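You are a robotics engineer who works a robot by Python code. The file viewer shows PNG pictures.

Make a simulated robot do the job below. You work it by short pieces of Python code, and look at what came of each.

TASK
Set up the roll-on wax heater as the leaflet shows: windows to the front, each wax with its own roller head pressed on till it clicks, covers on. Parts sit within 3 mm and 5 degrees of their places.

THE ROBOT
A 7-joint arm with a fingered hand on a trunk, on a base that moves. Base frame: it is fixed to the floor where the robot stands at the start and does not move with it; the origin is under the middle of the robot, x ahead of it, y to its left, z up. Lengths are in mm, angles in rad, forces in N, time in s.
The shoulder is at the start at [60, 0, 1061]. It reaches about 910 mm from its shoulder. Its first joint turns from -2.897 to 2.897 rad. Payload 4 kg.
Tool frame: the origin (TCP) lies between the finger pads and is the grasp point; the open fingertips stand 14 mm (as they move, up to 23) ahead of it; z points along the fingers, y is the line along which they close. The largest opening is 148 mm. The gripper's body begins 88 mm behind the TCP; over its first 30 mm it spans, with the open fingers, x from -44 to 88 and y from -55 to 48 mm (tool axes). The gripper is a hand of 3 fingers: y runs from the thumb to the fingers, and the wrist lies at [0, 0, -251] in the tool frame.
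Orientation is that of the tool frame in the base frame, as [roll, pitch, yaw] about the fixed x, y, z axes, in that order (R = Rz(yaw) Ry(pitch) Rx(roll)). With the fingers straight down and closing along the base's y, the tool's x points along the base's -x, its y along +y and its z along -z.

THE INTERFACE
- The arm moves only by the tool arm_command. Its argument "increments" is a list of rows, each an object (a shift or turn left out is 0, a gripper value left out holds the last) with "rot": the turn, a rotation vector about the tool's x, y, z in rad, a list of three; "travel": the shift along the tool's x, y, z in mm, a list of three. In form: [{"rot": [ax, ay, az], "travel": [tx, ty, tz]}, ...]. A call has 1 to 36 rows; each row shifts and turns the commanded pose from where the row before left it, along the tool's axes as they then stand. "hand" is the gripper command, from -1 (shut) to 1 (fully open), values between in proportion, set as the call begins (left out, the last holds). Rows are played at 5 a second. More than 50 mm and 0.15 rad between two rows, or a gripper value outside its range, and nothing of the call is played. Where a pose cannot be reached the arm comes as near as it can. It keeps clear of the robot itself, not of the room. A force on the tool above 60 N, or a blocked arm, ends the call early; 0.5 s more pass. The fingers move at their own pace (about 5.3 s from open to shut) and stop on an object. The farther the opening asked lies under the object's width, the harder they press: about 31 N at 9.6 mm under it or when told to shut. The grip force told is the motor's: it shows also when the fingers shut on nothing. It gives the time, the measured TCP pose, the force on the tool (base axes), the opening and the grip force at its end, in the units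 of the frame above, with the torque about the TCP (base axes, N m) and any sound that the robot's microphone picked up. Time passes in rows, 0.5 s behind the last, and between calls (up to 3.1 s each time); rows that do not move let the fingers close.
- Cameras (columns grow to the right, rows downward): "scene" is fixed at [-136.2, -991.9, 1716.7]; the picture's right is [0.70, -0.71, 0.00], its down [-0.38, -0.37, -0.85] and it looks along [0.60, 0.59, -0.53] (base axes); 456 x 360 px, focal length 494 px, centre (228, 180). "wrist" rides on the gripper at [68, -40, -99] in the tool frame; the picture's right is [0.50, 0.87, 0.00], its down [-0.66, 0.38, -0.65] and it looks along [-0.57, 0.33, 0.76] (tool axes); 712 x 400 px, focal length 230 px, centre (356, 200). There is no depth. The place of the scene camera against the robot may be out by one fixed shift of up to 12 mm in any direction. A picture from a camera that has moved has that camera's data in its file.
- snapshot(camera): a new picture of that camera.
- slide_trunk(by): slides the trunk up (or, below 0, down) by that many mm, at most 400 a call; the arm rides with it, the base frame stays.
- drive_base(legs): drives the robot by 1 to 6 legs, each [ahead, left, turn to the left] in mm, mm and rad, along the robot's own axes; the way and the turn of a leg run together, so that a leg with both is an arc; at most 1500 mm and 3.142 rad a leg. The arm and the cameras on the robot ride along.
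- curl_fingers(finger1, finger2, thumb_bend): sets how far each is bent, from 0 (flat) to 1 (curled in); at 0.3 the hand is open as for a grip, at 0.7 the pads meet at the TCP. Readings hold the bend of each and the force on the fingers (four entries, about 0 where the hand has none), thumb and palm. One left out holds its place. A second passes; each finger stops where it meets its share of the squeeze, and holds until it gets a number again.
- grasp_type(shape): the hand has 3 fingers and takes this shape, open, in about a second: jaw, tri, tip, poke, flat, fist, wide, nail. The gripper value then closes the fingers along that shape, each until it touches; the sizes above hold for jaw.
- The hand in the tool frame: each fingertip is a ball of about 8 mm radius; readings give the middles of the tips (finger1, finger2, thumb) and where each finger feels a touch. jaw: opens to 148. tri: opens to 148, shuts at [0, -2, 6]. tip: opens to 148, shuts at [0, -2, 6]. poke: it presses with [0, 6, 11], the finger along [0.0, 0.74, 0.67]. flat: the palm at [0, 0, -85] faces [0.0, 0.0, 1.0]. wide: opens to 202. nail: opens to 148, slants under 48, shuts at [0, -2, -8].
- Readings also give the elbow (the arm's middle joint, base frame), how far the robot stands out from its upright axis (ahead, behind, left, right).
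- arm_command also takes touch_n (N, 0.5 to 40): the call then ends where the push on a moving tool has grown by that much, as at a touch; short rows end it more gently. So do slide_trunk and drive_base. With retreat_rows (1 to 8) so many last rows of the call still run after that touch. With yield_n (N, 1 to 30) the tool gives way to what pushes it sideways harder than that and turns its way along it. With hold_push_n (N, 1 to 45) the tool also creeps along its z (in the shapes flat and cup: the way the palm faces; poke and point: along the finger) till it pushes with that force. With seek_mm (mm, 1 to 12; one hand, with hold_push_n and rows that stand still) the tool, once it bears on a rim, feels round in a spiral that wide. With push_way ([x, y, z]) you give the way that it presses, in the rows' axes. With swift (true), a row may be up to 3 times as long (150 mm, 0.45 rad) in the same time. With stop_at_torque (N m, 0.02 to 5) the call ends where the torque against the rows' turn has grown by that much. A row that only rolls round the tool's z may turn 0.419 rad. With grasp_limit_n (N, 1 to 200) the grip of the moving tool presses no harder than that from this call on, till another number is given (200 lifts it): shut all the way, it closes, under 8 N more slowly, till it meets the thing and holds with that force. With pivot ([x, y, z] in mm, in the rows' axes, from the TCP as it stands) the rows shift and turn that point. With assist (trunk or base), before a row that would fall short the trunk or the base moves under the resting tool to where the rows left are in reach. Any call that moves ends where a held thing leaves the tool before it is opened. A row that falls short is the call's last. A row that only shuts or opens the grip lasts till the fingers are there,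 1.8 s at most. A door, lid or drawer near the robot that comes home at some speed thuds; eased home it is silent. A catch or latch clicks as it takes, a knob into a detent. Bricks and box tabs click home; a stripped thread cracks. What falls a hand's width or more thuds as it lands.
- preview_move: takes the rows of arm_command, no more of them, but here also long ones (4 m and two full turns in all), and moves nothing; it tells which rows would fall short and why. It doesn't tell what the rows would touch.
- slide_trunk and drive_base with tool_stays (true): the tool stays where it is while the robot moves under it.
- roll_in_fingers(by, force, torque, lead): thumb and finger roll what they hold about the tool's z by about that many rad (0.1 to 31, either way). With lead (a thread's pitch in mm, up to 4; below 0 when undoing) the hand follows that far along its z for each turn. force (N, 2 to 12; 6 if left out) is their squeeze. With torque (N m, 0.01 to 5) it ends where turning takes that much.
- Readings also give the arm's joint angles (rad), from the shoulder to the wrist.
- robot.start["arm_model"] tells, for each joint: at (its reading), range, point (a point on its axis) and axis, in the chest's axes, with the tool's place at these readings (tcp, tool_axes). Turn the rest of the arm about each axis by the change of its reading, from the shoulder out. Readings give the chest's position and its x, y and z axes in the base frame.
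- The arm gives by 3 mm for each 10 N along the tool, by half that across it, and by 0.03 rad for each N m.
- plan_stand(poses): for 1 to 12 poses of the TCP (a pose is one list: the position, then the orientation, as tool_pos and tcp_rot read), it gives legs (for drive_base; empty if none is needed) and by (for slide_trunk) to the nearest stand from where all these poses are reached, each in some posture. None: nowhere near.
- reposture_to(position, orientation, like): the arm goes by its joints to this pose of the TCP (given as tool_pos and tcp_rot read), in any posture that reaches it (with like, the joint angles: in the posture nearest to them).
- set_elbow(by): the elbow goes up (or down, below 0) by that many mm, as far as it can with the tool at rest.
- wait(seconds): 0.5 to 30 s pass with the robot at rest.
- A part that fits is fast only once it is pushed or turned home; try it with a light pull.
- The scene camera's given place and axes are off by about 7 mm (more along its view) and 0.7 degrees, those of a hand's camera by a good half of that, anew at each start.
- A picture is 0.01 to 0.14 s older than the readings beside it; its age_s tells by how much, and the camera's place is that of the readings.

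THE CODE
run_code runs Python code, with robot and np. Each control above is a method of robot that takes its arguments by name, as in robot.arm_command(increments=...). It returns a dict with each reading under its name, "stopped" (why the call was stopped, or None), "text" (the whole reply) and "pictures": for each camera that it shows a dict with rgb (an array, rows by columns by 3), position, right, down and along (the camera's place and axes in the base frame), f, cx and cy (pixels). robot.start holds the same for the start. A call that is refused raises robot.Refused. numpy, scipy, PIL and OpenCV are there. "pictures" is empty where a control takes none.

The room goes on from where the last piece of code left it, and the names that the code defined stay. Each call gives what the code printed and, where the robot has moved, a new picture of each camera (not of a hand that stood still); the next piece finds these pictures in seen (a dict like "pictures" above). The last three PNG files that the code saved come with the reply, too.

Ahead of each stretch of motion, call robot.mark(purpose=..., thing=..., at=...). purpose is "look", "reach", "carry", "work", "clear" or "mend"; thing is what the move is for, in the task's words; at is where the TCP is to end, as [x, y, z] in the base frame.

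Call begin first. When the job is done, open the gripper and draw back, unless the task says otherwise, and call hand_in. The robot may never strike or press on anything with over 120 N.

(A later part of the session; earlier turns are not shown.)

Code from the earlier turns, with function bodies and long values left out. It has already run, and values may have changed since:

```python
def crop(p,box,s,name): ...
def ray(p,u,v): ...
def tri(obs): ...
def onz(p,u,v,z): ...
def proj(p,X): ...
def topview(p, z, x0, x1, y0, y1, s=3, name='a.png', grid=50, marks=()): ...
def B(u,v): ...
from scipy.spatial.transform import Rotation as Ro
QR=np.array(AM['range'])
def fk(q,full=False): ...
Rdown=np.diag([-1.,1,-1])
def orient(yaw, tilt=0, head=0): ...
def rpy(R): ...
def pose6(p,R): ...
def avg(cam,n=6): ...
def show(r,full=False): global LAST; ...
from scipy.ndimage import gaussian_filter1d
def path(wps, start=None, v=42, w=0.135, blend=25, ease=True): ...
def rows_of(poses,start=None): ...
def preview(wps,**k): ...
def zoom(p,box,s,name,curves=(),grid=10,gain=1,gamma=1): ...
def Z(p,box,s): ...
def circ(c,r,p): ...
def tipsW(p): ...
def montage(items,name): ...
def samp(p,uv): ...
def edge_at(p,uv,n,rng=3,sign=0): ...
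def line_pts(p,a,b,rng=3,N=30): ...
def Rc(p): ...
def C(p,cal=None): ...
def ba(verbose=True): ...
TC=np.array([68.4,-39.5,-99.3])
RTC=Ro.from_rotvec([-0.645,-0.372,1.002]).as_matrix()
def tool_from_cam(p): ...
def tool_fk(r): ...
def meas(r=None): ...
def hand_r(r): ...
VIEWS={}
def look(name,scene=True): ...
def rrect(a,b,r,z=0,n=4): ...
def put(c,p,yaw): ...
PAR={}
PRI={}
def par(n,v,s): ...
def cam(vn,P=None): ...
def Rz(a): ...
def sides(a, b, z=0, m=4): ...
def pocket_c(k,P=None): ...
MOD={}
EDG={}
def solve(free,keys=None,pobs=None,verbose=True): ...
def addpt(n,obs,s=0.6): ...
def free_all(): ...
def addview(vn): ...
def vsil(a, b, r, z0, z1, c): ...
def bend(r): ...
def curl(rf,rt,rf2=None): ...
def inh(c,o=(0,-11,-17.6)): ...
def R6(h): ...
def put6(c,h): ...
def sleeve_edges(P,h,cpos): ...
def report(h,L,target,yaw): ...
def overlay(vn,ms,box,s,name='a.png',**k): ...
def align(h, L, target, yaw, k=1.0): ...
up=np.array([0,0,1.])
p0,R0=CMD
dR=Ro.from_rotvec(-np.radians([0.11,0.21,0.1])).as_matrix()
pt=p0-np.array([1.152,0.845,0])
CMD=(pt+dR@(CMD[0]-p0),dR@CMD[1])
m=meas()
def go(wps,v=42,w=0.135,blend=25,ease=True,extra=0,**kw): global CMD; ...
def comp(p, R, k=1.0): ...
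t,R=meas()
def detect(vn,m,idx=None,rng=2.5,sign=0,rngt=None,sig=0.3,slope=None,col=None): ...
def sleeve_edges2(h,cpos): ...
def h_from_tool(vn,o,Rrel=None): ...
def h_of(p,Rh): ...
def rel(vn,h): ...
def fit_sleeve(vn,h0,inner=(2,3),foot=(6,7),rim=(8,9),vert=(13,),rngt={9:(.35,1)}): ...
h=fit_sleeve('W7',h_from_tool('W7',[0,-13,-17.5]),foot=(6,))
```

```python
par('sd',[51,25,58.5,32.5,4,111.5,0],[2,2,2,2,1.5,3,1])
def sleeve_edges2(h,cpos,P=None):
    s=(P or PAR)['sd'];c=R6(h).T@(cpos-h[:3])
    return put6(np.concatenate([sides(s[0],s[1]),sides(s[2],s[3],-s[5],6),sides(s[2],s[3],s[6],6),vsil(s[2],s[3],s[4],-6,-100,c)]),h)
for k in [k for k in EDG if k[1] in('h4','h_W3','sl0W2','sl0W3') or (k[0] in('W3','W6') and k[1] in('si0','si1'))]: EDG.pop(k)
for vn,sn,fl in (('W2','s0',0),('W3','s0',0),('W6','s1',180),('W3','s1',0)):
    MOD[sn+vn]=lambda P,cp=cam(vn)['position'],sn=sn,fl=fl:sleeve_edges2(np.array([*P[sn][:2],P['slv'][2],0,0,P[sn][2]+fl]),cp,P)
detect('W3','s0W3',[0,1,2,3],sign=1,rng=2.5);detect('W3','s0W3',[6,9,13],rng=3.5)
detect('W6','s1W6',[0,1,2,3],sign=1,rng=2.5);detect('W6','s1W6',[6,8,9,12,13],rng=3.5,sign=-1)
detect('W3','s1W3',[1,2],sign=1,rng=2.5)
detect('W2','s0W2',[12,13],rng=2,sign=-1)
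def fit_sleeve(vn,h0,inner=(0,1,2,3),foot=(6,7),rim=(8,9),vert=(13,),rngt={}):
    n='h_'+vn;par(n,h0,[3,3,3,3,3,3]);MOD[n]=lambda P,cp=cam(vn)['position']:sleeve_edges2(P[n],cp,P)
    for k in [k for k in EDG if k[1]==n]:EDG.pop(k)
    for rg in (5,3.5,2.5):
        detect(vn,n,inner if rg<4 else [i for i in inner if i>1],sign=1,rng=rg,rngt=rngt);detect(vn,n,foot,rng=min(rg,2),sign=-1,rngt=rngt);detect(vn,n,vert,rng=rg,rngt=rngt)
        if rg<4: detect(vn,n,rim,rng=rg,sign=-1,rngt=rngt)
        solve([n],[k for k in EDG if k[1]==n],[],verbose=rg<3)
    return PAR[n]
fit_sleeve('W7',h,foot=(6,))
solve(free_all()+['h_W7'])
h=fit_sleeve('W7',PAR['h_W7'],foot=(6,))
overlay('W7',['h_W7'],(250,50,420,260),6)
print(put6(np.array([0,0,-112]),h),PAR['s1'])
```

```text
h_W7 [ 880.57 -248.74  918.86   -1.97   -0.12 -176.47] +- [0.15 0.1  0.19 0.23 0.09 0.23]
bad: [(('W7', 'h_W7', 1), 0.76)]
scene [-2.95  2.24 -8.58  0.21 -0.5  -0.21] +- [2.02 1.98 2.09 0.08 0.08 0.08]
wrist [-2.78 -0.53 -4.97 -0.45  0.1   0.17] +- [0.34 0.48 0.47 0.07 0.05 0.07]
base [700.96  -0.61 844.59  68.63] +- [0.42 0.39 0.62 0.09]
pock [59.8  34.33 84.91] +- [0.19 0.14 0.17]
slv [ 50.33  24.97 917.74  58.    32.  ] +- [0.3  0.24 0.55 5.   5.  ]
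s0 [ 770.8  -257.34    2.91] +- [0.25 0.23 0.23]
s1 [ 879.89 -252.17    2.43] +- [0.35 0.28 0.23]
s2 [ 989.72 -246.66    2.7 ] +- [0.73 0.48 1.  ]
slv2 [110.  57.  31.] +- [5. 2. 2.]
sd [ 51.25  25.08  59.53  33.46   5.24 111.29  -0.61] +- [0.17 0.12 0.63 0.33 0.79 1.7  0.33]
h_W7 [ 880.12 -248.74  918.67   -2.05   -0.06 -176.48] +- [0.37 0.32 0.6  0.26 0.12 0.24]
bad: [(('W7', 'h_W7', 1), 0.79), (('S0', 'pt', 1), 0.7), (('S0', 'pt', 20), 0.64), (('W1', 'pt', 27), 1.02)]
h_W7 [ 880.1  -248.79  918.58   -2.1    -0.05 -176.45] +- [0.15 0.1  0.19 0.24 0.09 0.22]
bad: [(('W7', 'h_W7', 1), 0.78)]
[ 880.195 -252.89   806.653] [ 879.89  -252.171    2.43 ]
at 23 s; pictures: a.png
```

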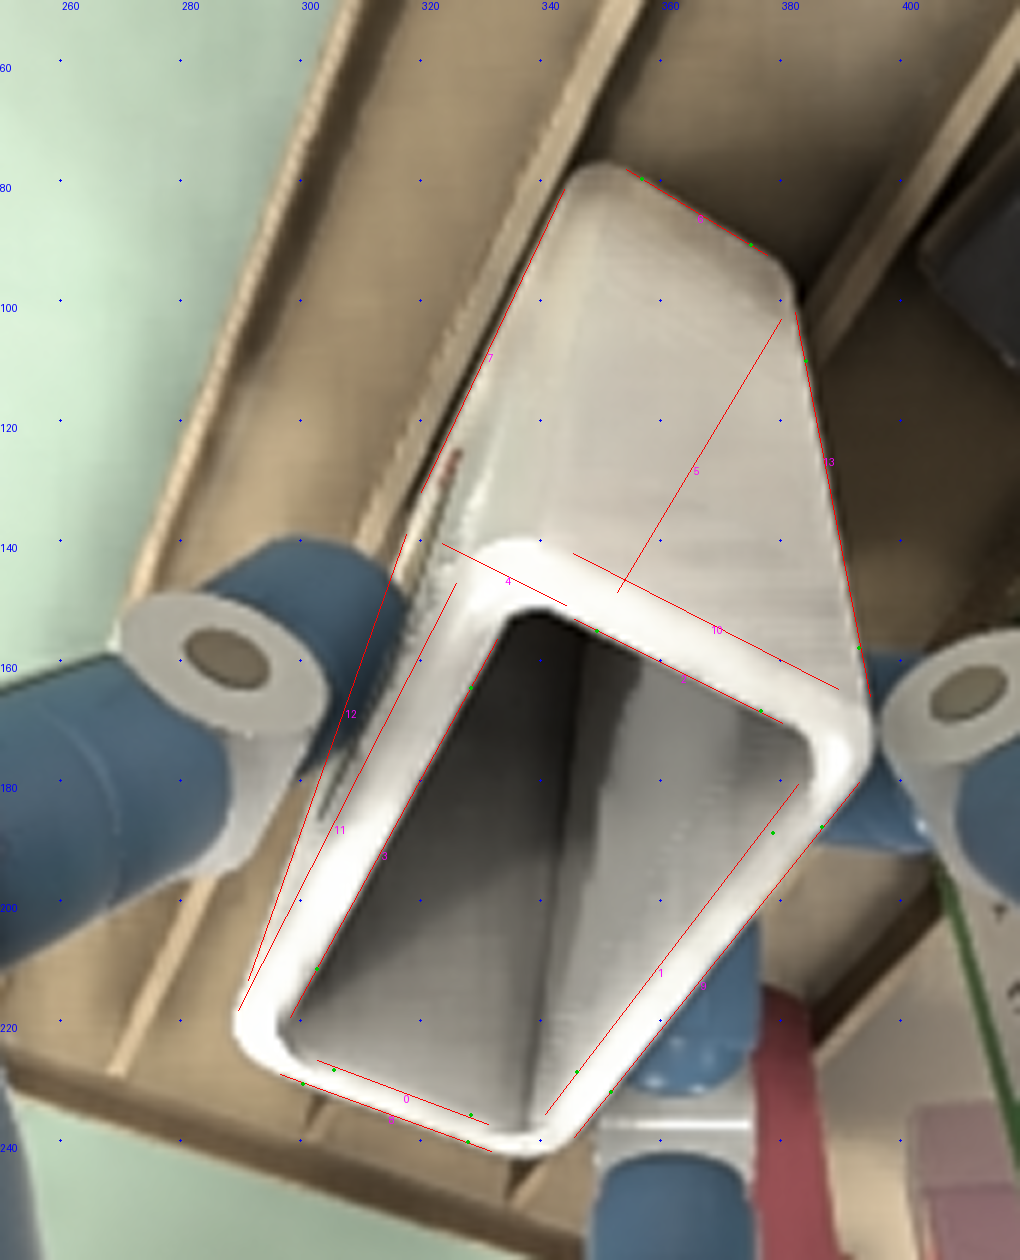

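```python
YB=PAR['base'][3]-180
def tool_for(relp,L,target,yaw):
    o,Rr=relp;R=Rz(yaw)@Rr.T;return np.array(target)+L*up-R@o,R
RL=rel('W7',h);t,R=tool_for(RL,112,pocket_c(1),YB)
p0=CMD[0]
wp=[([p0[0],p0[1],968],CMD[1]),([t[0],t[1],968],R),(t+7*up,R)]
preview(wp)
robot.mark(purpose='carry',thing='second heater sleeve',at=(t-30*up).tolist())
go(wp,blend=30)
W8,S8=look('8')
addview('W8');detect('W8','pk1',[0,1],sign=1,rng=1.5);detect('W8','pk0',[1,2],sign=1,rng=1.5)
h=fit_sleeve('W8',h_from_tool('W8',*RL));report(h,112,pocket_c(1),YB);print(RL[0],rel('W8',h)[0])
overlay('W8',['h_W8','pk1','pk0'],(250,50,420,260),6)
```

```text
12 rows
every row is in reach
fingertips at the last pose, as now bent (base frame): [[727.0, 2.0, 940.0], [717.0, -22.0, 940.0], [681.0, 7.0, 941.0]]
clock: 26.0 | tool_pos: [714.1, -4.6, 944.5] | tcp_rot: [-3.097, -0.003, 1.176] | contact_force: [0.5, 0.2, -2.0] | ft_torque: [0.01, -0.01, -0.01] | opening: 31.2 | grip_force: 15.7 | bend: [0.67, 0.66, 0.55] | finger forces: [6.7, 8.8, 0.0, 0.0, 15.6, 0.1] | fingertips: [[13.0, 10.3, 3.5], [-12.5, 9.5, 3.1], [0.4, -35.3, 6.7]] | touch: [[13.0, 4.0, 3.8], [-13.7, 5.2, 5.5], [-0.2, -29.3, 5.0]] | joint angles: [-1.124, 0.782, -1.047, 1.587, 0.733, 1.239, 0.321] | joints allow a turn about the tool's z of: [2.967, -4.538] | chest position: [215.0, -224.8, 1060.7]
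  rows 12 at [713.307  -5.718 946.119] err [0.389 0.503 1.405] [ 0.01  0.4  -0.05]
h_W8 [ 701.8    -0.69  966.37    0.3    -0.3  -111.71] +- [0.07 0.15 0.18 0.09 0.09 0.22]
bad: [(('W8', 'h_W8', 1), 1.0)]
foot [702.38   -0.101 854.37 ] off target (along, across, up) [-0.995  1.14   9.775] tilt [ 0.299 -0.297] yaw off -0.3341505383444172
[  0.695 -13.921 -18.351] [  0.282 -13.462 -19.657]
at 26 s; pictures: scene, wrist, a.png
```

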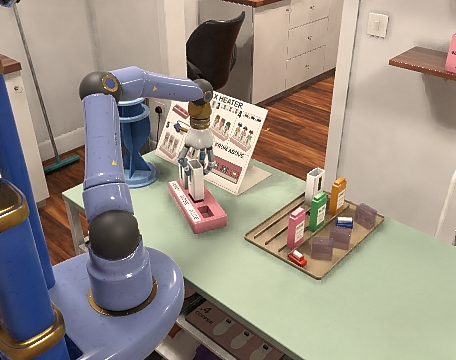

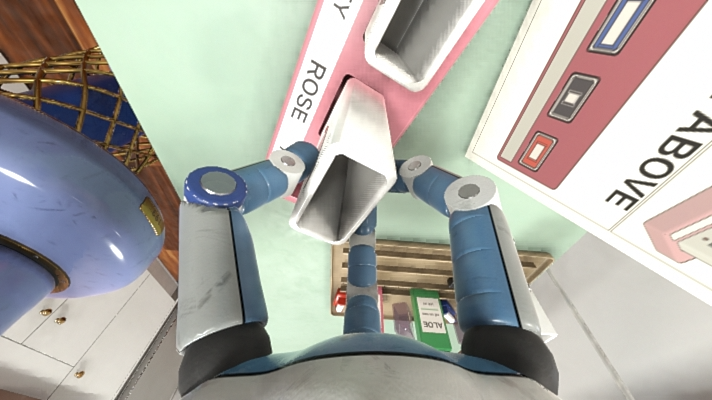

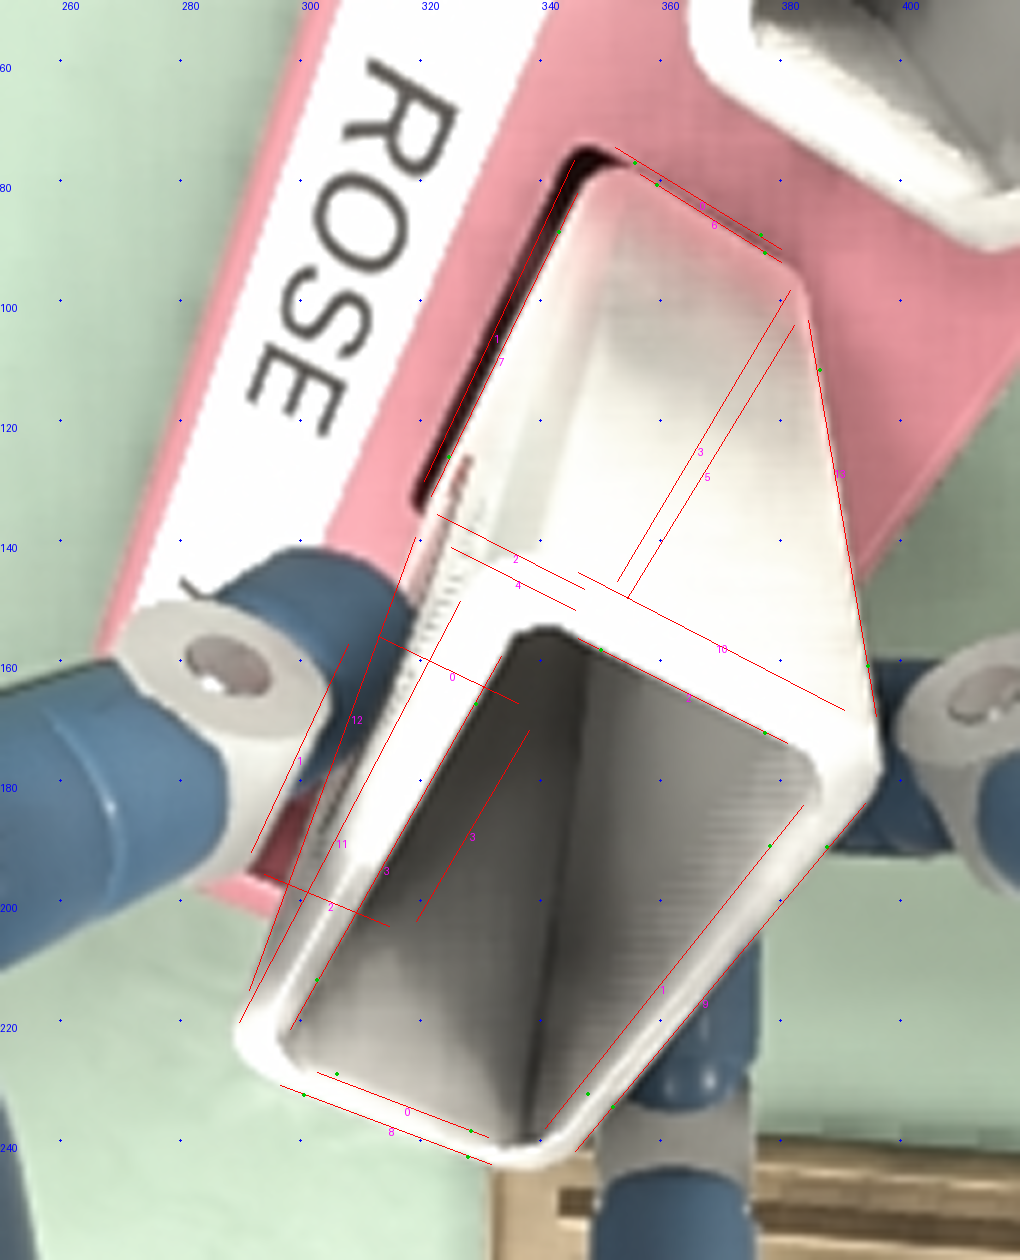

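```python
bp=lambda X:Rz(PAR['base'][3]).T@(X-PAR['base'][:3])
zb=PAR['base'][2]
print(bp(onz(cam('W4'),240+487/5,30+134/5,zb)),bp(onz(cam('W4'),240+357/5,30+30/5,zb)),bp(onz(cam('W3'),490+860/5,30+286/5,zb)))
par('strip',[0,37,240,26],[3,3,5,3])
MOD['strip']=lambda P:put(sides(P['strip'][2],P['strip'][3],m=2)+[P['strip'][0],P['strip'][1],0],P['base'][:3],P['base'][3])
detect('W3','strip',[2,3],sign=-1,rng=4,slope=1);detect('W4','strip',[0,3],sign=-1,rng=4,slope=1,rngt={3:(.65,1)});detect('W6','strip',[3],sign=-1,rng=3,slope=1)
for i in (1,2): EDG.pop(('W8','pk0',i),None)
solve(['strip'])
detect('W8','pk1',[1],sign=1,rng=3);detect('W8','pk1',[0],sign=1,rng=2,rngt={0:(-.05,.06)},slope=0);detect('W8','pk0',[2],sign=1,rng=2,rngt={2:(-.03,.15)},slope=0)
detect('W8','strip',[3],sign=-1,rng=3,slope=1,rngt={3:(.38,1)})
solve(['vW8'],[k for k in EDG if k[0]=='W8' and k[1]!='h_W8'],[],verbose=2)
h=fit_sleeve('W8',h);report(h,112,pocket_c(1),YB)
overlay('W8',['h_W8','pk1','pk0','strip'],(250,0,420,210),6)
overlay('W4',['pk2','strip'],(250,20,420,230),5,'b.png')
```

```text
[119.412  27.126   0.   ] [121.582  49.712   0.   ] [-119.615   26.874    0.   ]
strip [ -0.1   39.18 239.16  24.91] +- [0.12 1.35 0.24 2.68]
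bad: [(('W7', 'h_W7', 1), 0.78), (('W8', 'h_W8', 1), 1.0), (('S0', 'pt', 1), 0.7), (('S0', 'pt', 20), 0.64), (('W1', 'pt', 27), 1.02)]
vW8 [0.72 0.06 1.04 0.01 0.04 0.04] +- [0.23 0.29 0.37 0.05 0.06 0.06]
bad: []
h_W8 [ 702.66   -1.27  965.55    0.31   -0.36 -111.71] +- [0.07 0.15 0.18 0.09 0.09 0.22]
bad: [(('W8', 'h_W8', 1), 1.01)]
foot [703.352  -0.667 853.555] off target (along, across, up) [-0.822  2.252  8.96 ] tilt [ 0.307 -0.356] yaw off -0.34006949025595645
at 26 s; pictures: a.png, b.png
```

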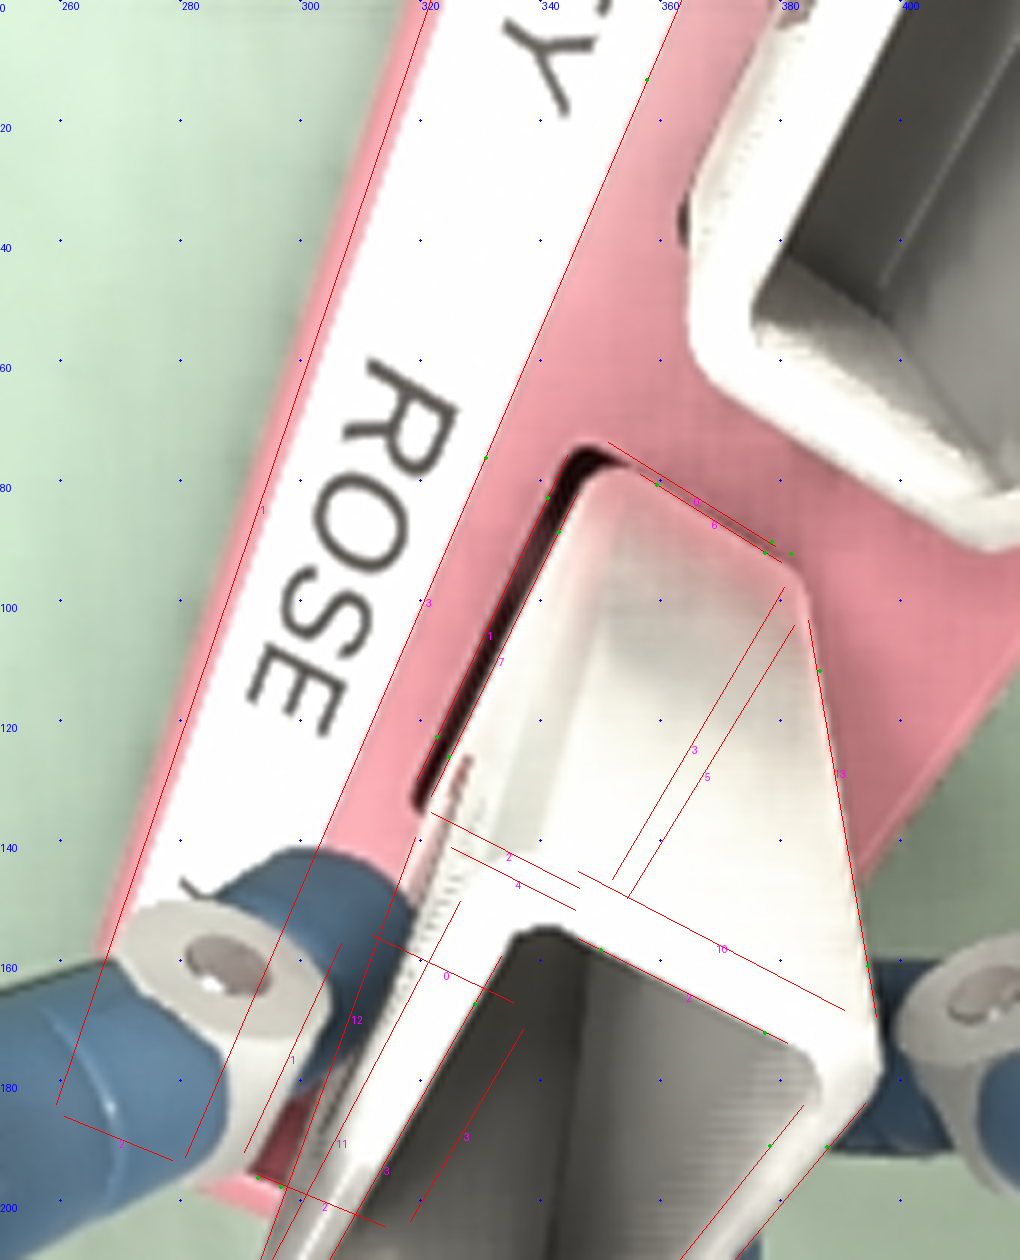

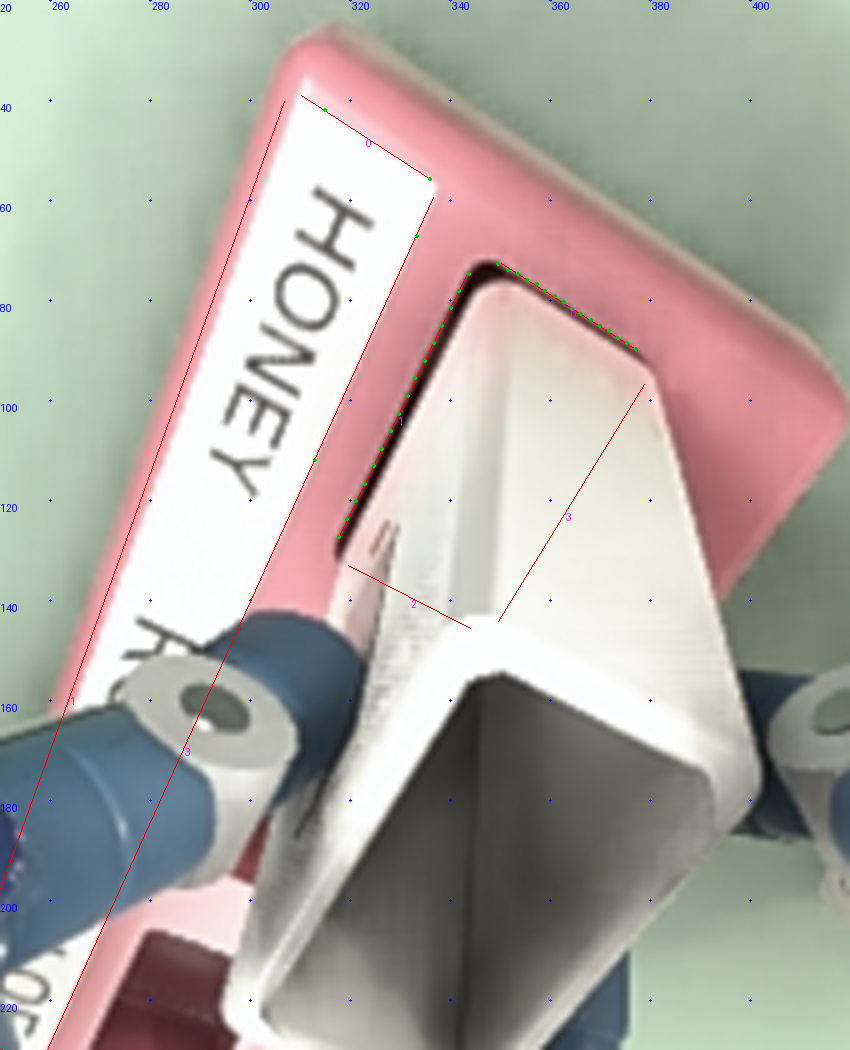

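```python
EDG.pop(('W8','pk1',0),None)
p,R=align(h,112,pocket_c(1)+Rz(YB)@[0.8,0,0],YB,0.8)
print(p-CMD[0])
go([(p+4*up,R),(p-34*up,R)],v=4,blend=0,ease=False,touch_n=6)
print('depth',p[2]-CMD[0][2])
W9,S9=look('9')
h=fit_sleeve('W9',h_from_tool('W9',*rel('W8',h)),foot=());report(h,112,pocket_c(1),YB)
```

```text
[-2.21  -0.252 -8.986]
clock: 28.6 | tool_pos: [711.7, -6.7, 911.8] | tcp_rot: [-3.097, 0.0, 1.179] | contact_force: [-0.2, 0.9, -1.2] | ft_torque: [0.01, -0.01, -0.01] | opening: 34.2 | grip_force: 3.6 | bend: [0.63, 0.63, 0.56] | finger forces: [1.6, 2.2, 0.1, 0.0, 3.9, 0.0] | fingertips: [[16.8, 10.8, 5.7], [-17.7, 10.3, 6.1], [0.4, -35.3, 6.7]] | touch: [[16.2, 3.1, 5.4], [-18.0, 5.4, 5.7], [0.2, -28.1, 5.7]] | joint angles: [-1.108, 0.815, -1.0, 1.628, 0.761, 1.166, 0.293] | joints allow a turn about the tool's z of: [2.967, -4.538] | chest position: [215.0, -224.7, 1060.6] | stopped in row 11: the force on the tool changed by as much as was asked; the commanded pose now lies on the row's line, as far along as the tool got
  rows 11 at [711.429  -5.639 911.945] err [0.722 0.834 0.   ] [ 0.    0.21 -0.1 ]
depth 23.783089080394348
h_W9 [ 700.78   -1.09  930.78   -0.04    0.42 -111.75] +- [0.08 0.32 0.42 0.52 0.35 0.27]
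bad: [(('W9', 'h_W9', 0), 0.89), (('W9', 'h_W9', 1), 0.99)]
foot [699.966  -1.176 818.784] off target (along, across, up) [  0.886  -0.716 -25.811] tilt [-0.043  0.415] yaw off -0.38301237928115484
at 29 s; pictures: scene, wrist
```

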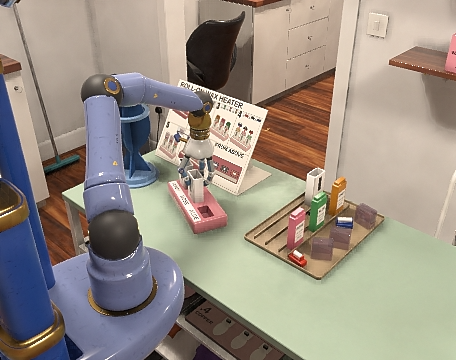

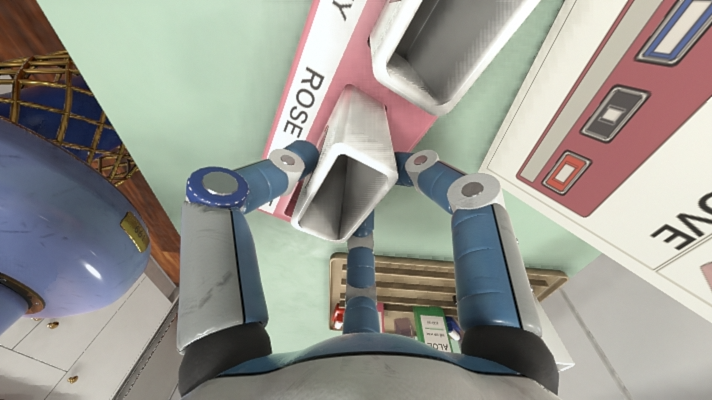

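```python
h5=fit_sleeve('W5',h_from_tool('W5',*rel('W4',PAR['h_4'])),foot=());report(h5,112,pocket_c(2),YB)
h4=fit_sleeve('W4',PAR['h_4']);report(h4,112,pocket_c(2),YB)
for z,nm in ((927,'a.png'),(931,'b.png')):
    zoom(cam('W9'),(280,0,560,260),4,nm,[put(rrect(a_,b_,4),[*pocket_c(k)[:2],z],YB) for k in (1,2) for a_,b_ in ((59,33),(51,25))],grid=20)
```

```text
h_W5 [ 730.47   79.69  927.88   -0.45   -0.95 -111.33] +- [0.11 0.35 0.43 0.5  0.39 0.3 ]
bad: [(('W5', 'h_W5', 1), 1.73)]
foot [732.32   78.813 815.901] off target (along, across, up) [ -0.481   0.263 -28.694] tilt [-0.447 -0.946] yaw off 0.042012528643510905
h_W4 [ 734.05   79.23  965.85   -0.15    0.5  -111.27] +- [0.09 0.16 0.18 0.09 0.09 0.24]
bad: [(('W4', 'h_W4', 1), 1.02)]
foot [733.081  78.925 853.851] off target (along, across, up) [-0.862  0.931  9.257] tilt [-0.154  0.498] yaw off 0.09797571366323155
at 29 s; pictures: a.png, b.png
```

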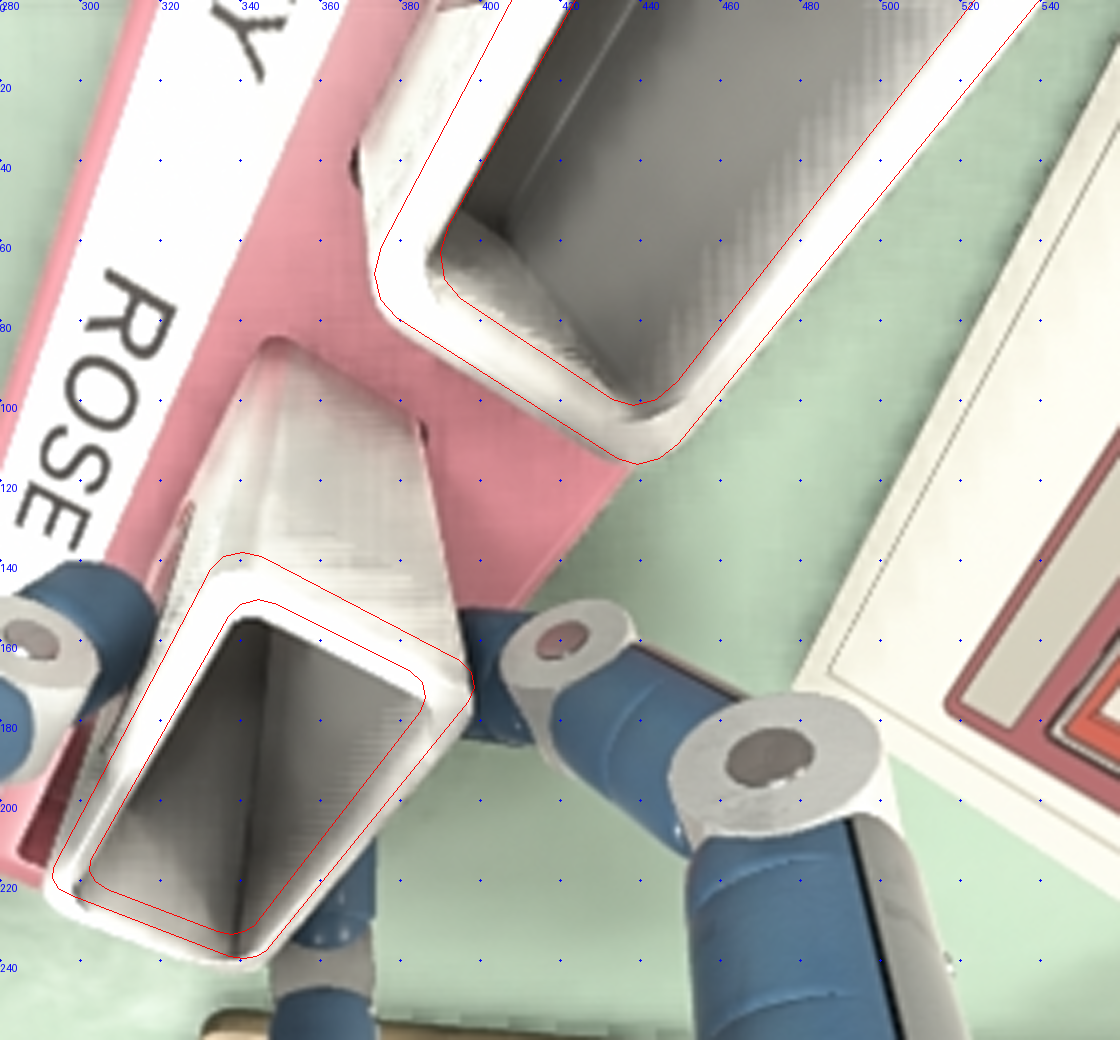

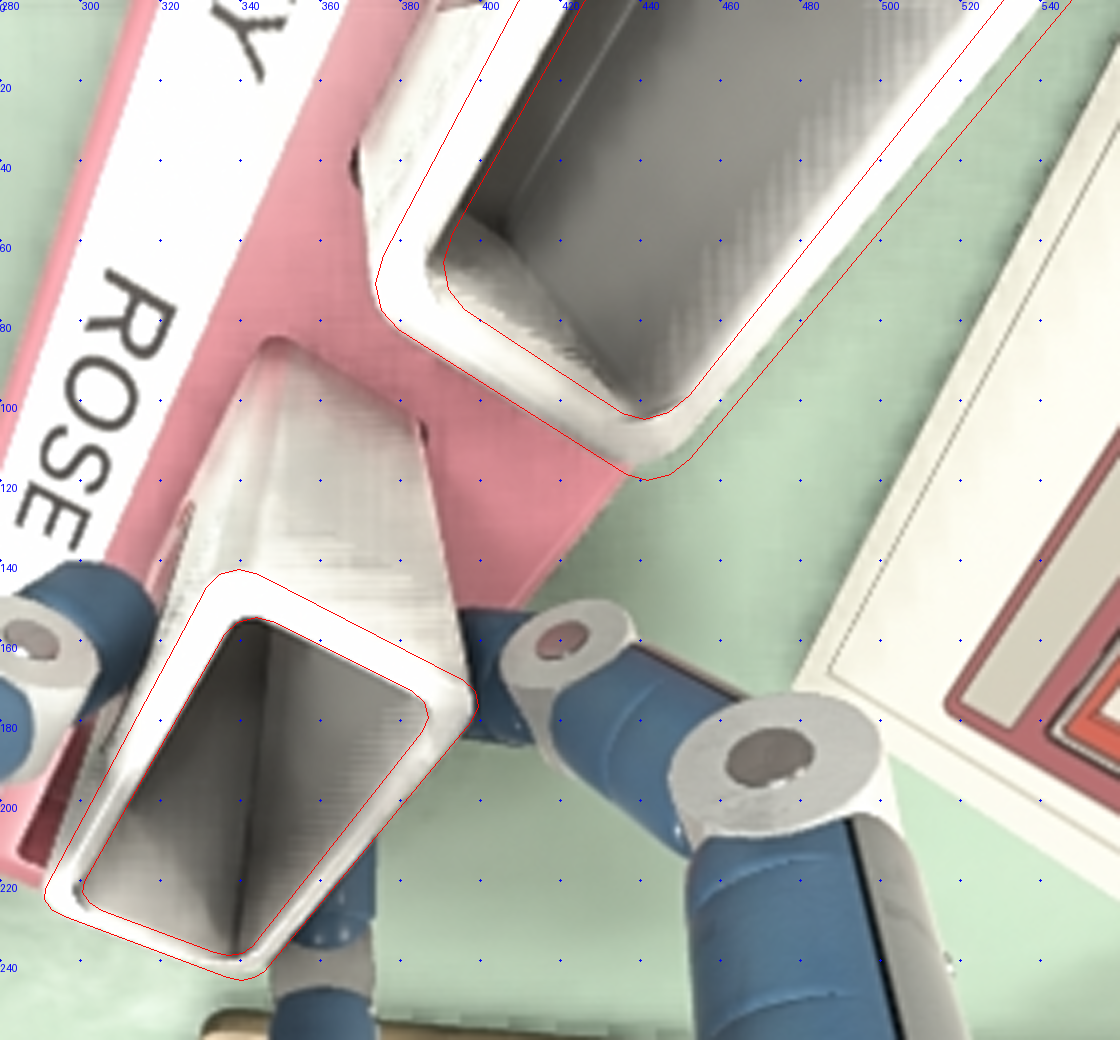

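```python
go([(CMD[0]-3.6*up,CMD[1])],v=2,ease=False,extra=2)
W10,S10=look('10')
h=fit_sleeve('W10',h_from_tool('W10',*rel('W9',h)),foot=());report(h,112,pocket_c(1),YB)
def ik(p,R,q0,chest,it=60):
    q=np.array(q0,float)
    for _ in range(it):
        t,Rt,pts,axs=fk(q,True);e=np.r_[np.array(p)-chest-t,300*Ro.from_matrix(R@Rt.T).as_rotvec()]
        if np.linalg.norm(e)<.05:break
        J=np.vstack([np.cross(axs,t-pts).T,300*axs.T]);dq=J.T@np.linalg.solve(J@J.T+100*np.eye(6),e)
        q=np.clip(q+dq*min(1,.3/np.abs(dq).max()),QR[:,0],QR[:,1])
    return q,np.linalg.norm(e)
def wdist(p,R,chest=None):
    chest=np.array(LAST['chest position']) if chest is None else np.array(chest)
    return np.linalg.norm(np.array(p)-251*R[:,2]-chest-[60,0,0])
for tl in (15,18,20,22,25):
    R=orient(2.7,tl,2.7);print(tl,wdist([988,-235,897],R))
```

```text
clock: 29.6 | tool_pos: [711.2, -6.0, 908.5] | tcp_rot: [-3.098, 0.0, 1.18] | contact_force: [0.2, -0.6, 1.7] | mean force: [-0.38, -0.75, 1.04] | ft_torque: [-0.06, -0.02, 0.01] | opening: 31.6 | grip_force: 11.2 | bend: [0.66, 0.66, 0.55] | finger forces: [4.8, 6.7, 0.0, 0.0, 11.3, 0.1] | fingertips: [[12.3, 10.3, 5.2], [-10.9, 9.7, 4.3], [0.4, -35.3, 6.7]] | touch: [[11.2, 3.9, 5.3], [-11.5, 4.7, 6.1], [0.4, -30.2, 6.0]] | joint angles: [-1.105, 0.819, -0.997, 1.63, 0.763, 1.162, 0.291] | joints allow a turn about the tool's z of: [2.967, -4.538] | chest position: [214.8, -224.8, 1060.8]
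  rows 4 at [711.001  -7.497 908.349] err [ 0.294 -1.025  0.004] [ 0.08  0.16 -0.04]
h_W10 [ 700.06   -2.14  927.57    0.12    0.57 -110.78] +- [0.08 0.31 0.41 0.47 0.34 0.26]
bad: [(('W10', 'h_W10', 1), 1.23)]
foot [698.947  -1.903 815.575] off target (along, across, up) [  1.934  -1.4   -29.02 ] tilt [0.121 0.567] yaw off 0.5884722579662878
15 653.1961446573382
18 640.2716137103124
20 631.7335231672074
22 623.2734651009506
25 610.7598705664213
at 30 s; pictures: scene, wrist
```

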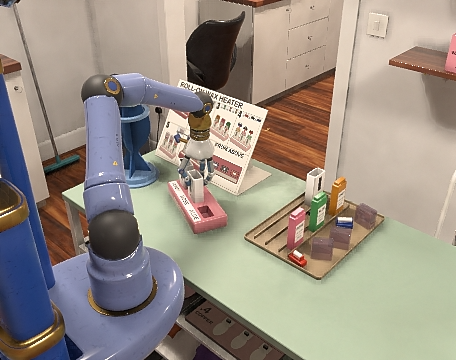

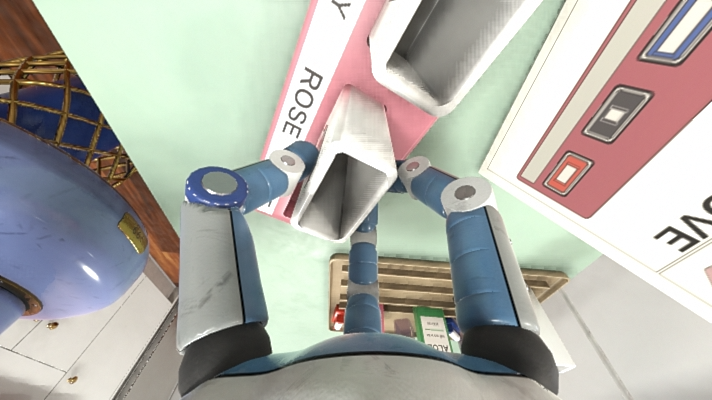

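```python
def meas(r=None):
    r=r or LAST
    t1,R1=np.array(r['tool_pos'],float),Ro.from_euler('xyz',r['tcp_rot'])
    if r is LAST:
        if '_w' not in r: r['_w']=tool_from_cam(r['pictures'].get('wrist') or robot.snapshot(camera='wrist')['pictures']['wrist'])
    if '_w' in r:
        t2,R2=r['_w'];return (t1+t2)/2,Ro.concatenate([R1,Ro.from_matrix(R2)]).mean().as_matrix()
    return t1,R1.as_matrix()
def look(name):
    W=avg('wrist');t,R=meas();W['tool']=(t,R);W['position']=t+R@TC;W['right'],W['down'],W['along']=(R@RTC).T;VIEWS['W'+name]=W
    S=avg('scene',2);S['tool']=W['tool'];VIEWS['S'+name]=S;addview('W'+name)
    return W,S
def addview(vn): par('v'+vn,[0]*6,[.6,.6,.6,.06,.06,.06])
for n in PRI:
    if n.startswith('vW'): PRI[n]=(np.zeros(6),np.array([.75,.75,.75,.08,.08,.08]))
p0,R0=CMD
robot.mark(purpose='clear',thing='second heater sleeve',at=[p0[0],p0[1],970])
curl(38,50)
R=orient(2.7,20,2.7);t=np.array([*PAR['s2'][:2],891])-R@[0,-11,6]
wp=[([p0[0],p0[1],975],R0),([t[0]-6,t[1],968],R),([t[0]-3,t[1],948],R)]
preview(wp+[(t,R)]);print([wdist(*w) for w in wp])
robot.mark(purpose='reach',thing='third heater sleeve',at=t.tolist())
go(wp,blend=22)
W11,S11=look('11')
h=fit_sleeve('W11',[*PAR['s2'][:2],917.7,0,0,2.7],foot=(6,));print(PAR['s2'])
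overlay('W11',['h_W11'],(200,40,520,300),4)
```

```text
clock: 30.6 | tool_pos: [711.4, -6.9, 908.0] | tcp_rot: [-3.097, 0.001, 1.18] | contact_force: [-1.1, -0.3, -0.5] | mean force: [-0.16, -0.3, 0.45] | ft_torque: [0.0, 0.02, 0.0] | opening: 63.8 | grip_force: 0.2 | bend: [0.53, 0.53, 0.47] | finger forces: [0.0, 0.1, 0.0, 0.0, 0.1, 0.1] | fingertips: [[34.2, 19.5, 6.1], [-34.3, 20.6, 6.2], [-0.1, -50.6, 5.5]] | joint angles: [-1.103, 0.819, -0.995, 1.632, 0.764, 1.161, 0.291] | chest position: [214.9, -224.8, 1060.7]
20 rows
every row is in reach
fingertips at the last pose, as now bent (base frame): [[957.0, -218.0, 878.0], [1021.0, -215.0, 901.0], [992.0, -288.0, 890.0]]
[np.float64(521.3135147391323), np.float64(636.9740326783109), np.float64(635.7211479646026)]
clock: 34.9 | tool_pos: [984.1, -236.8, 947.5] | tcp_rot: [-3.137, 0.347, -3.091] | contact_force: [-0.1, 0.5, -0.2] | ft_torque: [0.0, 0.0, 0.02] | opening: 63.5 | grip_force: 0.1 | bend: [0.53, 0.53, 0.47] | finger forces: [0.0, 0.0, 0.1, 0.0, 0.0, 0.0] | fingertips: [[34.2, 19.5, 6.1], [-34.3, 20.6, 6.2], [-0.1, -50.6, 5.5]] | joint angles: [-0.161, 1.025, -0.49, 0.798, 0.508, 1.056, -1.838] | joints allow a turn about the tool's z of: [4.887, -1.222] | chest position: [214.8, -224.9, 1060.3]
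  rows 19 at [ 983.567 -237.09   947.804] err [-0.581 -1.316 -0.196] [-0.31  0.11  0.05]
h_W11 [ 991.02 -245.82  918.51    0.19   -0.19    3.08] +- [0.27 0.15 0.28 0.21 0.11 0.28]
bad: []
[ 989.715 -246.665    2.695]
at 35 s; pictures: scene, wrist, a.png
```

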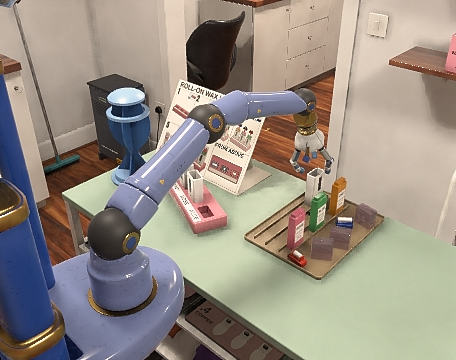

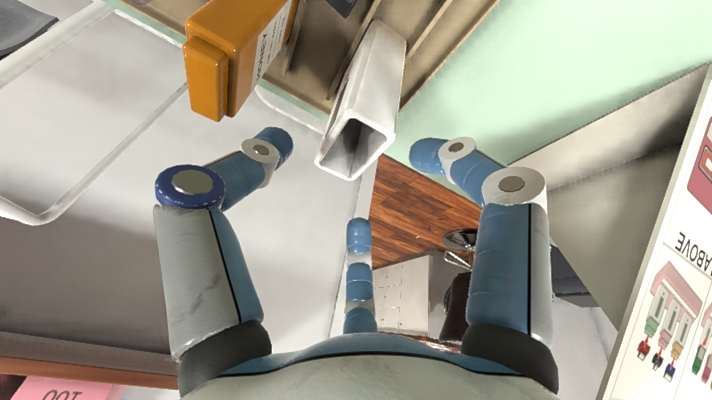

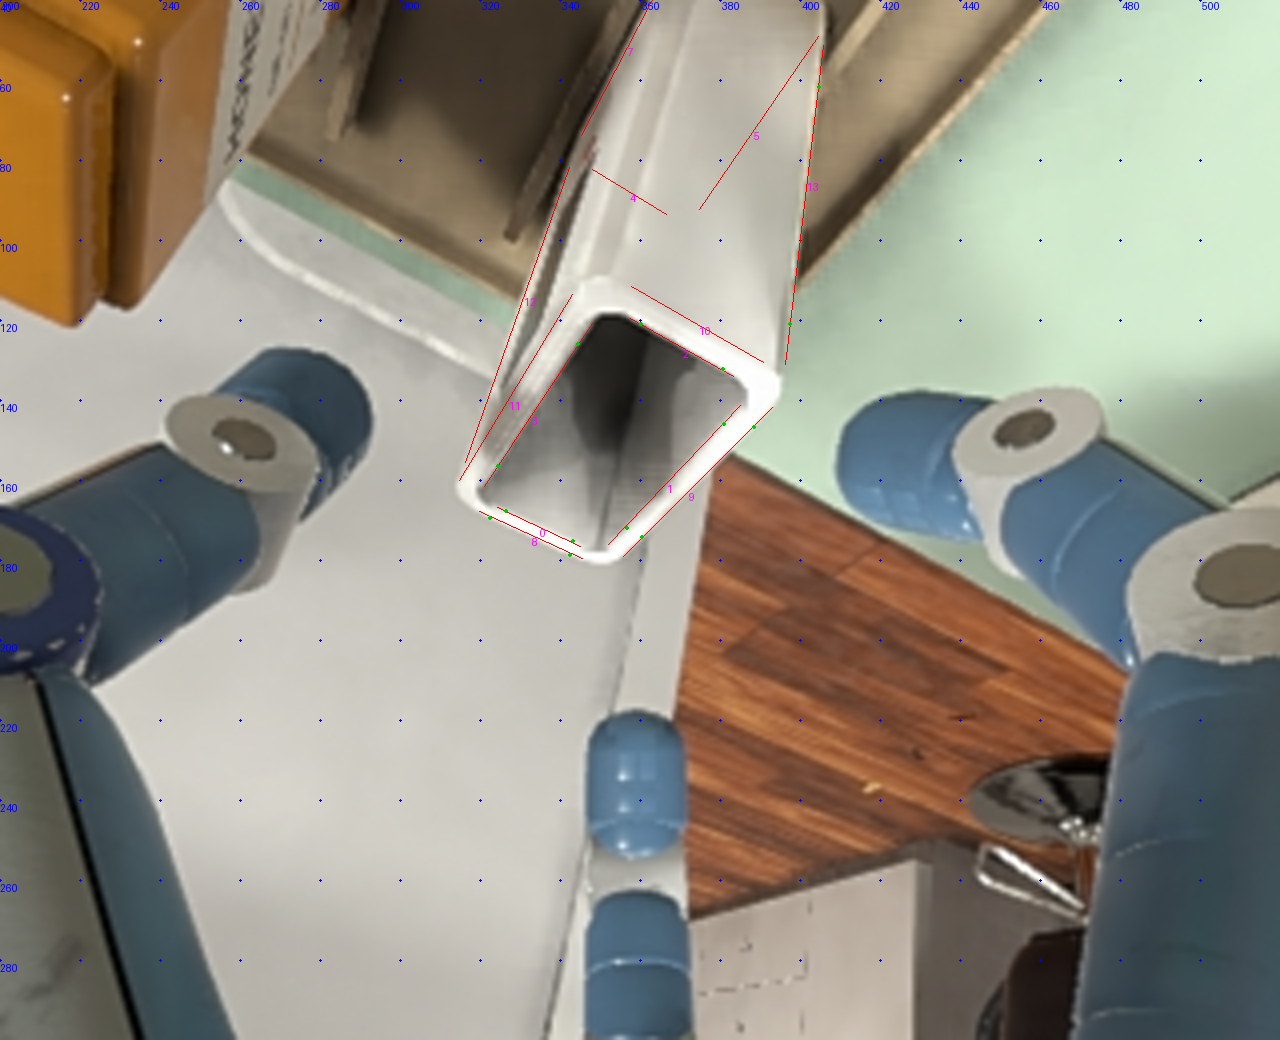

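```python
R=orient(2.8,20,2.8);t=np.array([990.8,-246,891])-R@[0,-12,6]
go([comp(t,R,.9)],v=24)
t,R=meas();print('in tool',R.T@(h[:3]-t))
curl(20,32)
W12,S12=look('12')
h=fit_sleeve('W12',h,foot=(6,));print(put6(np.array([0,0,-112]),h))
overlay('W12',['h_W12'],(250,30,440,260),5)
RL=rel('W12',h);t,R=tool_for(RL,112,pocket_c(0),YB)
p0=CMD[0]
wp=[([p0[0],p0[1],962],CMD[1]),([t[0]+10,t[1]-40,962],R),([t[0],t[1],962],R),(t+7*up,R)]
preview(wp+[(t-30*up,R)])
```

```text
clock: 36.2 | tool_pos: [989.9, -233.9, 896.1] | tcp_rot: [3.138, 0.353, -3.096] | contact_force: [-0.1, -0.6, -0.1] | ft_torque: [0.01, 0.01, -0.05] | opening: 63.5 | grip_force: 0.0 | bend: [0.53, 0.53, 0.47] | finger forces: [0.0, 0.0, 0.0, 0.0, 0.0, 0.0] | fingertips: [[34.2, 19.5, 6.1], [-34.3, 20.6, 6.2], [-0.1, -50.6, 5.5]] | joint angles: [-0.175, 1.091, -0.501, 0.843, 0.567, 0.956, -1.871] | joints allow a turn about the tool's z of: [5.061, -1.222] | chest position: [215.1, -224.9, 1060.2]
  rows 4 at [ 989.859 -233.611  895.925] err [ 1.172 -0.681 -0.89 ] [-0.15 -0.07 -0.06]
in tool [ -8.347 -12.201 -21.024]
clock: 38.0 | tool_pos: [989.4, -233.0, 896.1] | tcp_rot: [3.138, 0.353, -3.096] | contact_force: [0.2, 0.4, -0.5] | mean force: [-0.2, -0.04, 0.04] | ft_torque: [-0.01, -0.03, -0.04] | opening: 33.4 | grip_force: 7.2 | bend: [0.64, 0.65, 0.55] | finger forces: [3.1, 4.1, 0.1, 0.0, 7.4, 0.0] | fingertips: [[15.1, 9.9, 5.2], [-16.5, 10.1, 4.3], [0.7, -35.1, 5.7]] | touch: [[15.5, 4.0, 4.9], [-16.2, 4.2, 4.0], [0.5, -29.9, 5.8]] | joint angles: [-0.173, 1.091, -0.501, 0.84, 0.565, 0.958, -1.869] | chest position: [215.1, -224.9, 1060.2]
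h_W12 [ 989.83 -247.    919.51    1.47   -1.2     3.47] +- [0.23 0.14 0.16 0.19 0.1  0.26]
bad: [(('W12', 'h_W12', 0), 0.79), (('W12', 'h_W12', 8), 0.81)]
[ 992.171 -244.132  807.57 ]
20 rows
every row is in reach
fingertips at the last pose, as now bent (base frame): [[697.0, -75.0, 892.0], [686.0, -103.0, 904.0], [650.0, -72.0, 898.0]]
at 38 s; pictures: scene, wrist, a.png
```

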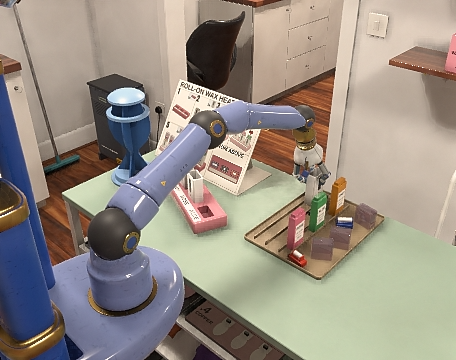

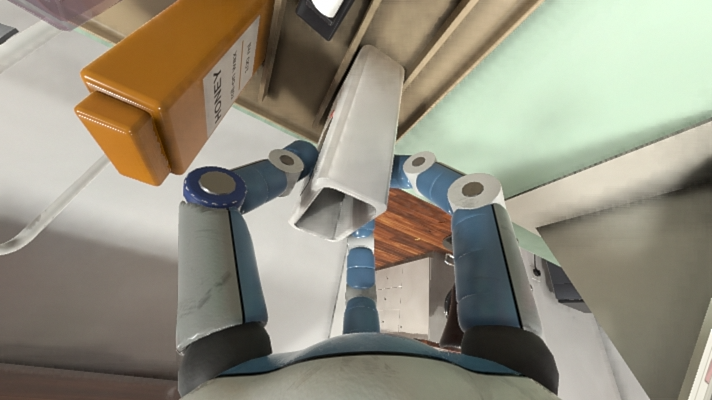

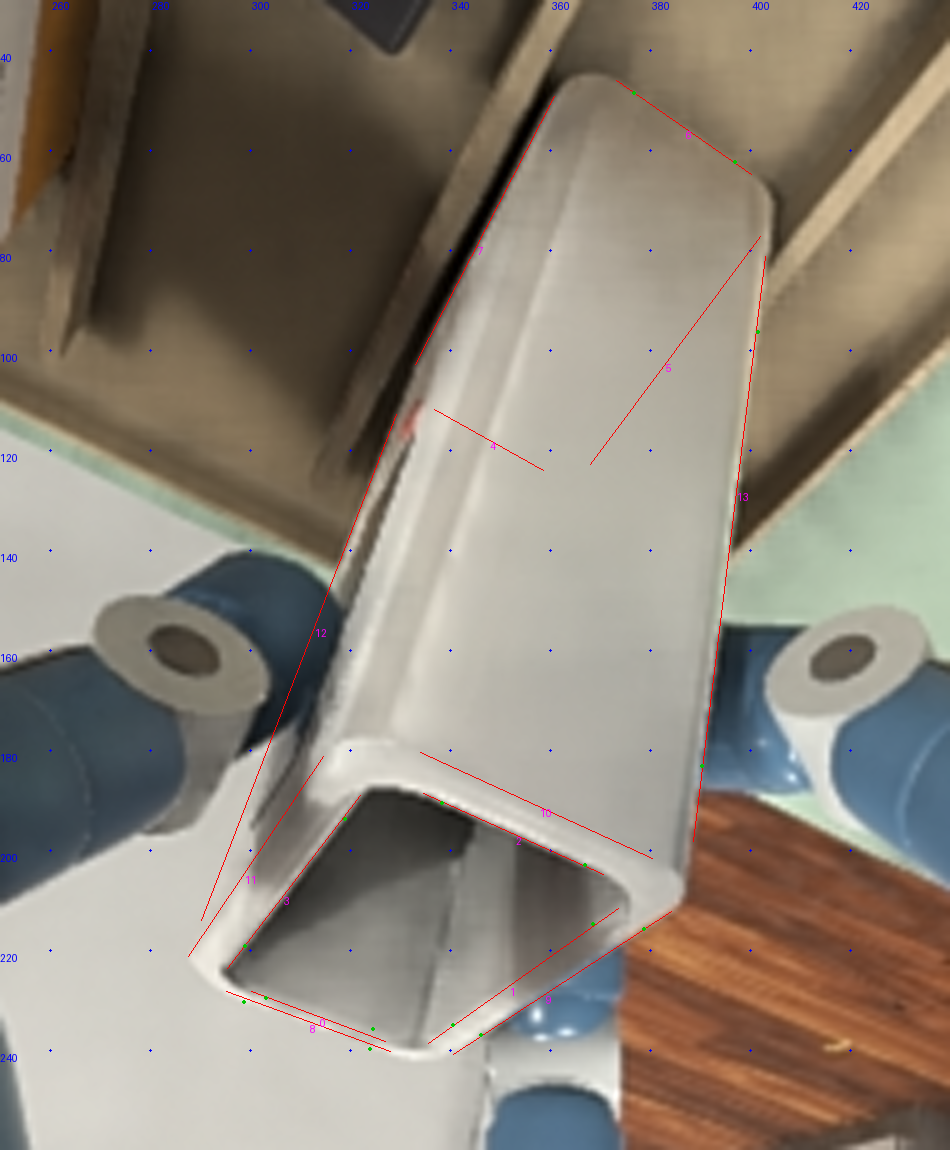

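```python
robot.mark(purpose='carry',thing='third heater sleeve',at=(t-29*up).tolist())
wp=[([p0[0],p0[1],962],CMD[1]),([t[0],t[1],962],R),(t+7*up,R)]
go(wp,blend=30)
W13,S13=look('13')
detect('W13','pk0',[1],sign=1,rng=2.5);detect('W13','strip',[3],sign=-1,rng=3,slope=1,rngt={3:(.12,.5)})
h=fit_sleeve('W13',h_from_tool('W13',*RL));report(h,112,pocket_c(0),YB);print(RL[0],rel('W13',h)[0])
overlay('W13',['h_W13','pk0','strip'],(250,0,440,250),5)
```

```text
clock: 42.2 | tool_pos: [683.1, -83.2, 939.5] | tcp_rot: [-3.113, 0.336, 1.185] | contact_force: [0.4, 0.3, -1.0] | ft_torque: [-0.01, -0.01, -0.05] | opening: 33.4 | grip_force: 7.0 | bend: [0.64, 0.65, 0.55] | finger forces: [3.2, 4.1, 0.0, 0.0, 7.4, 0.1] | fingertips: [[15.1, 9.9, 5.2], [-16.5, 10.1, 4.3], [0.7, -35.1, 5.7]] | touch: [[16.5, 3.9, 4.8], [-16.1, 4.0, 3.5], [0.1, -30.6, 6.4]] | joint angles: [-1.201, 0.918, -1.208, 1.616, 0.565, 1.368, 0.297] | joints allow a turn about the tool's z of: [3.142, -3.84] | chest position: [215.0, -224.7, 1060.6]
  rows 19 at [682.479 -83.199 939.74 ] err [ 0.395  0.81  -0.105] [-0.28  0.33 -0.45]
h_W13 [ 670.57  -77.54  964.04   -0.42   -0.21 -111.36] +- [0.09 0.23 0.15 0.1  0.09 0.24]
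bad: [(('W13', 'h_W13', 0), 0.6), (('W13', 'h_W13', 1), 1.54)]
foot [670.974 -78.367 852.042] off target (along, across, up) [-1.578  0.415  7.447] tilt [-0.425 -0.208] yaw off 0.01506957437699441
[ -8.133 -13.353 -22.   ] [ -7.314 -13.81  -22.806]
at 42 s; pictures: scene, wrist, a.png
```

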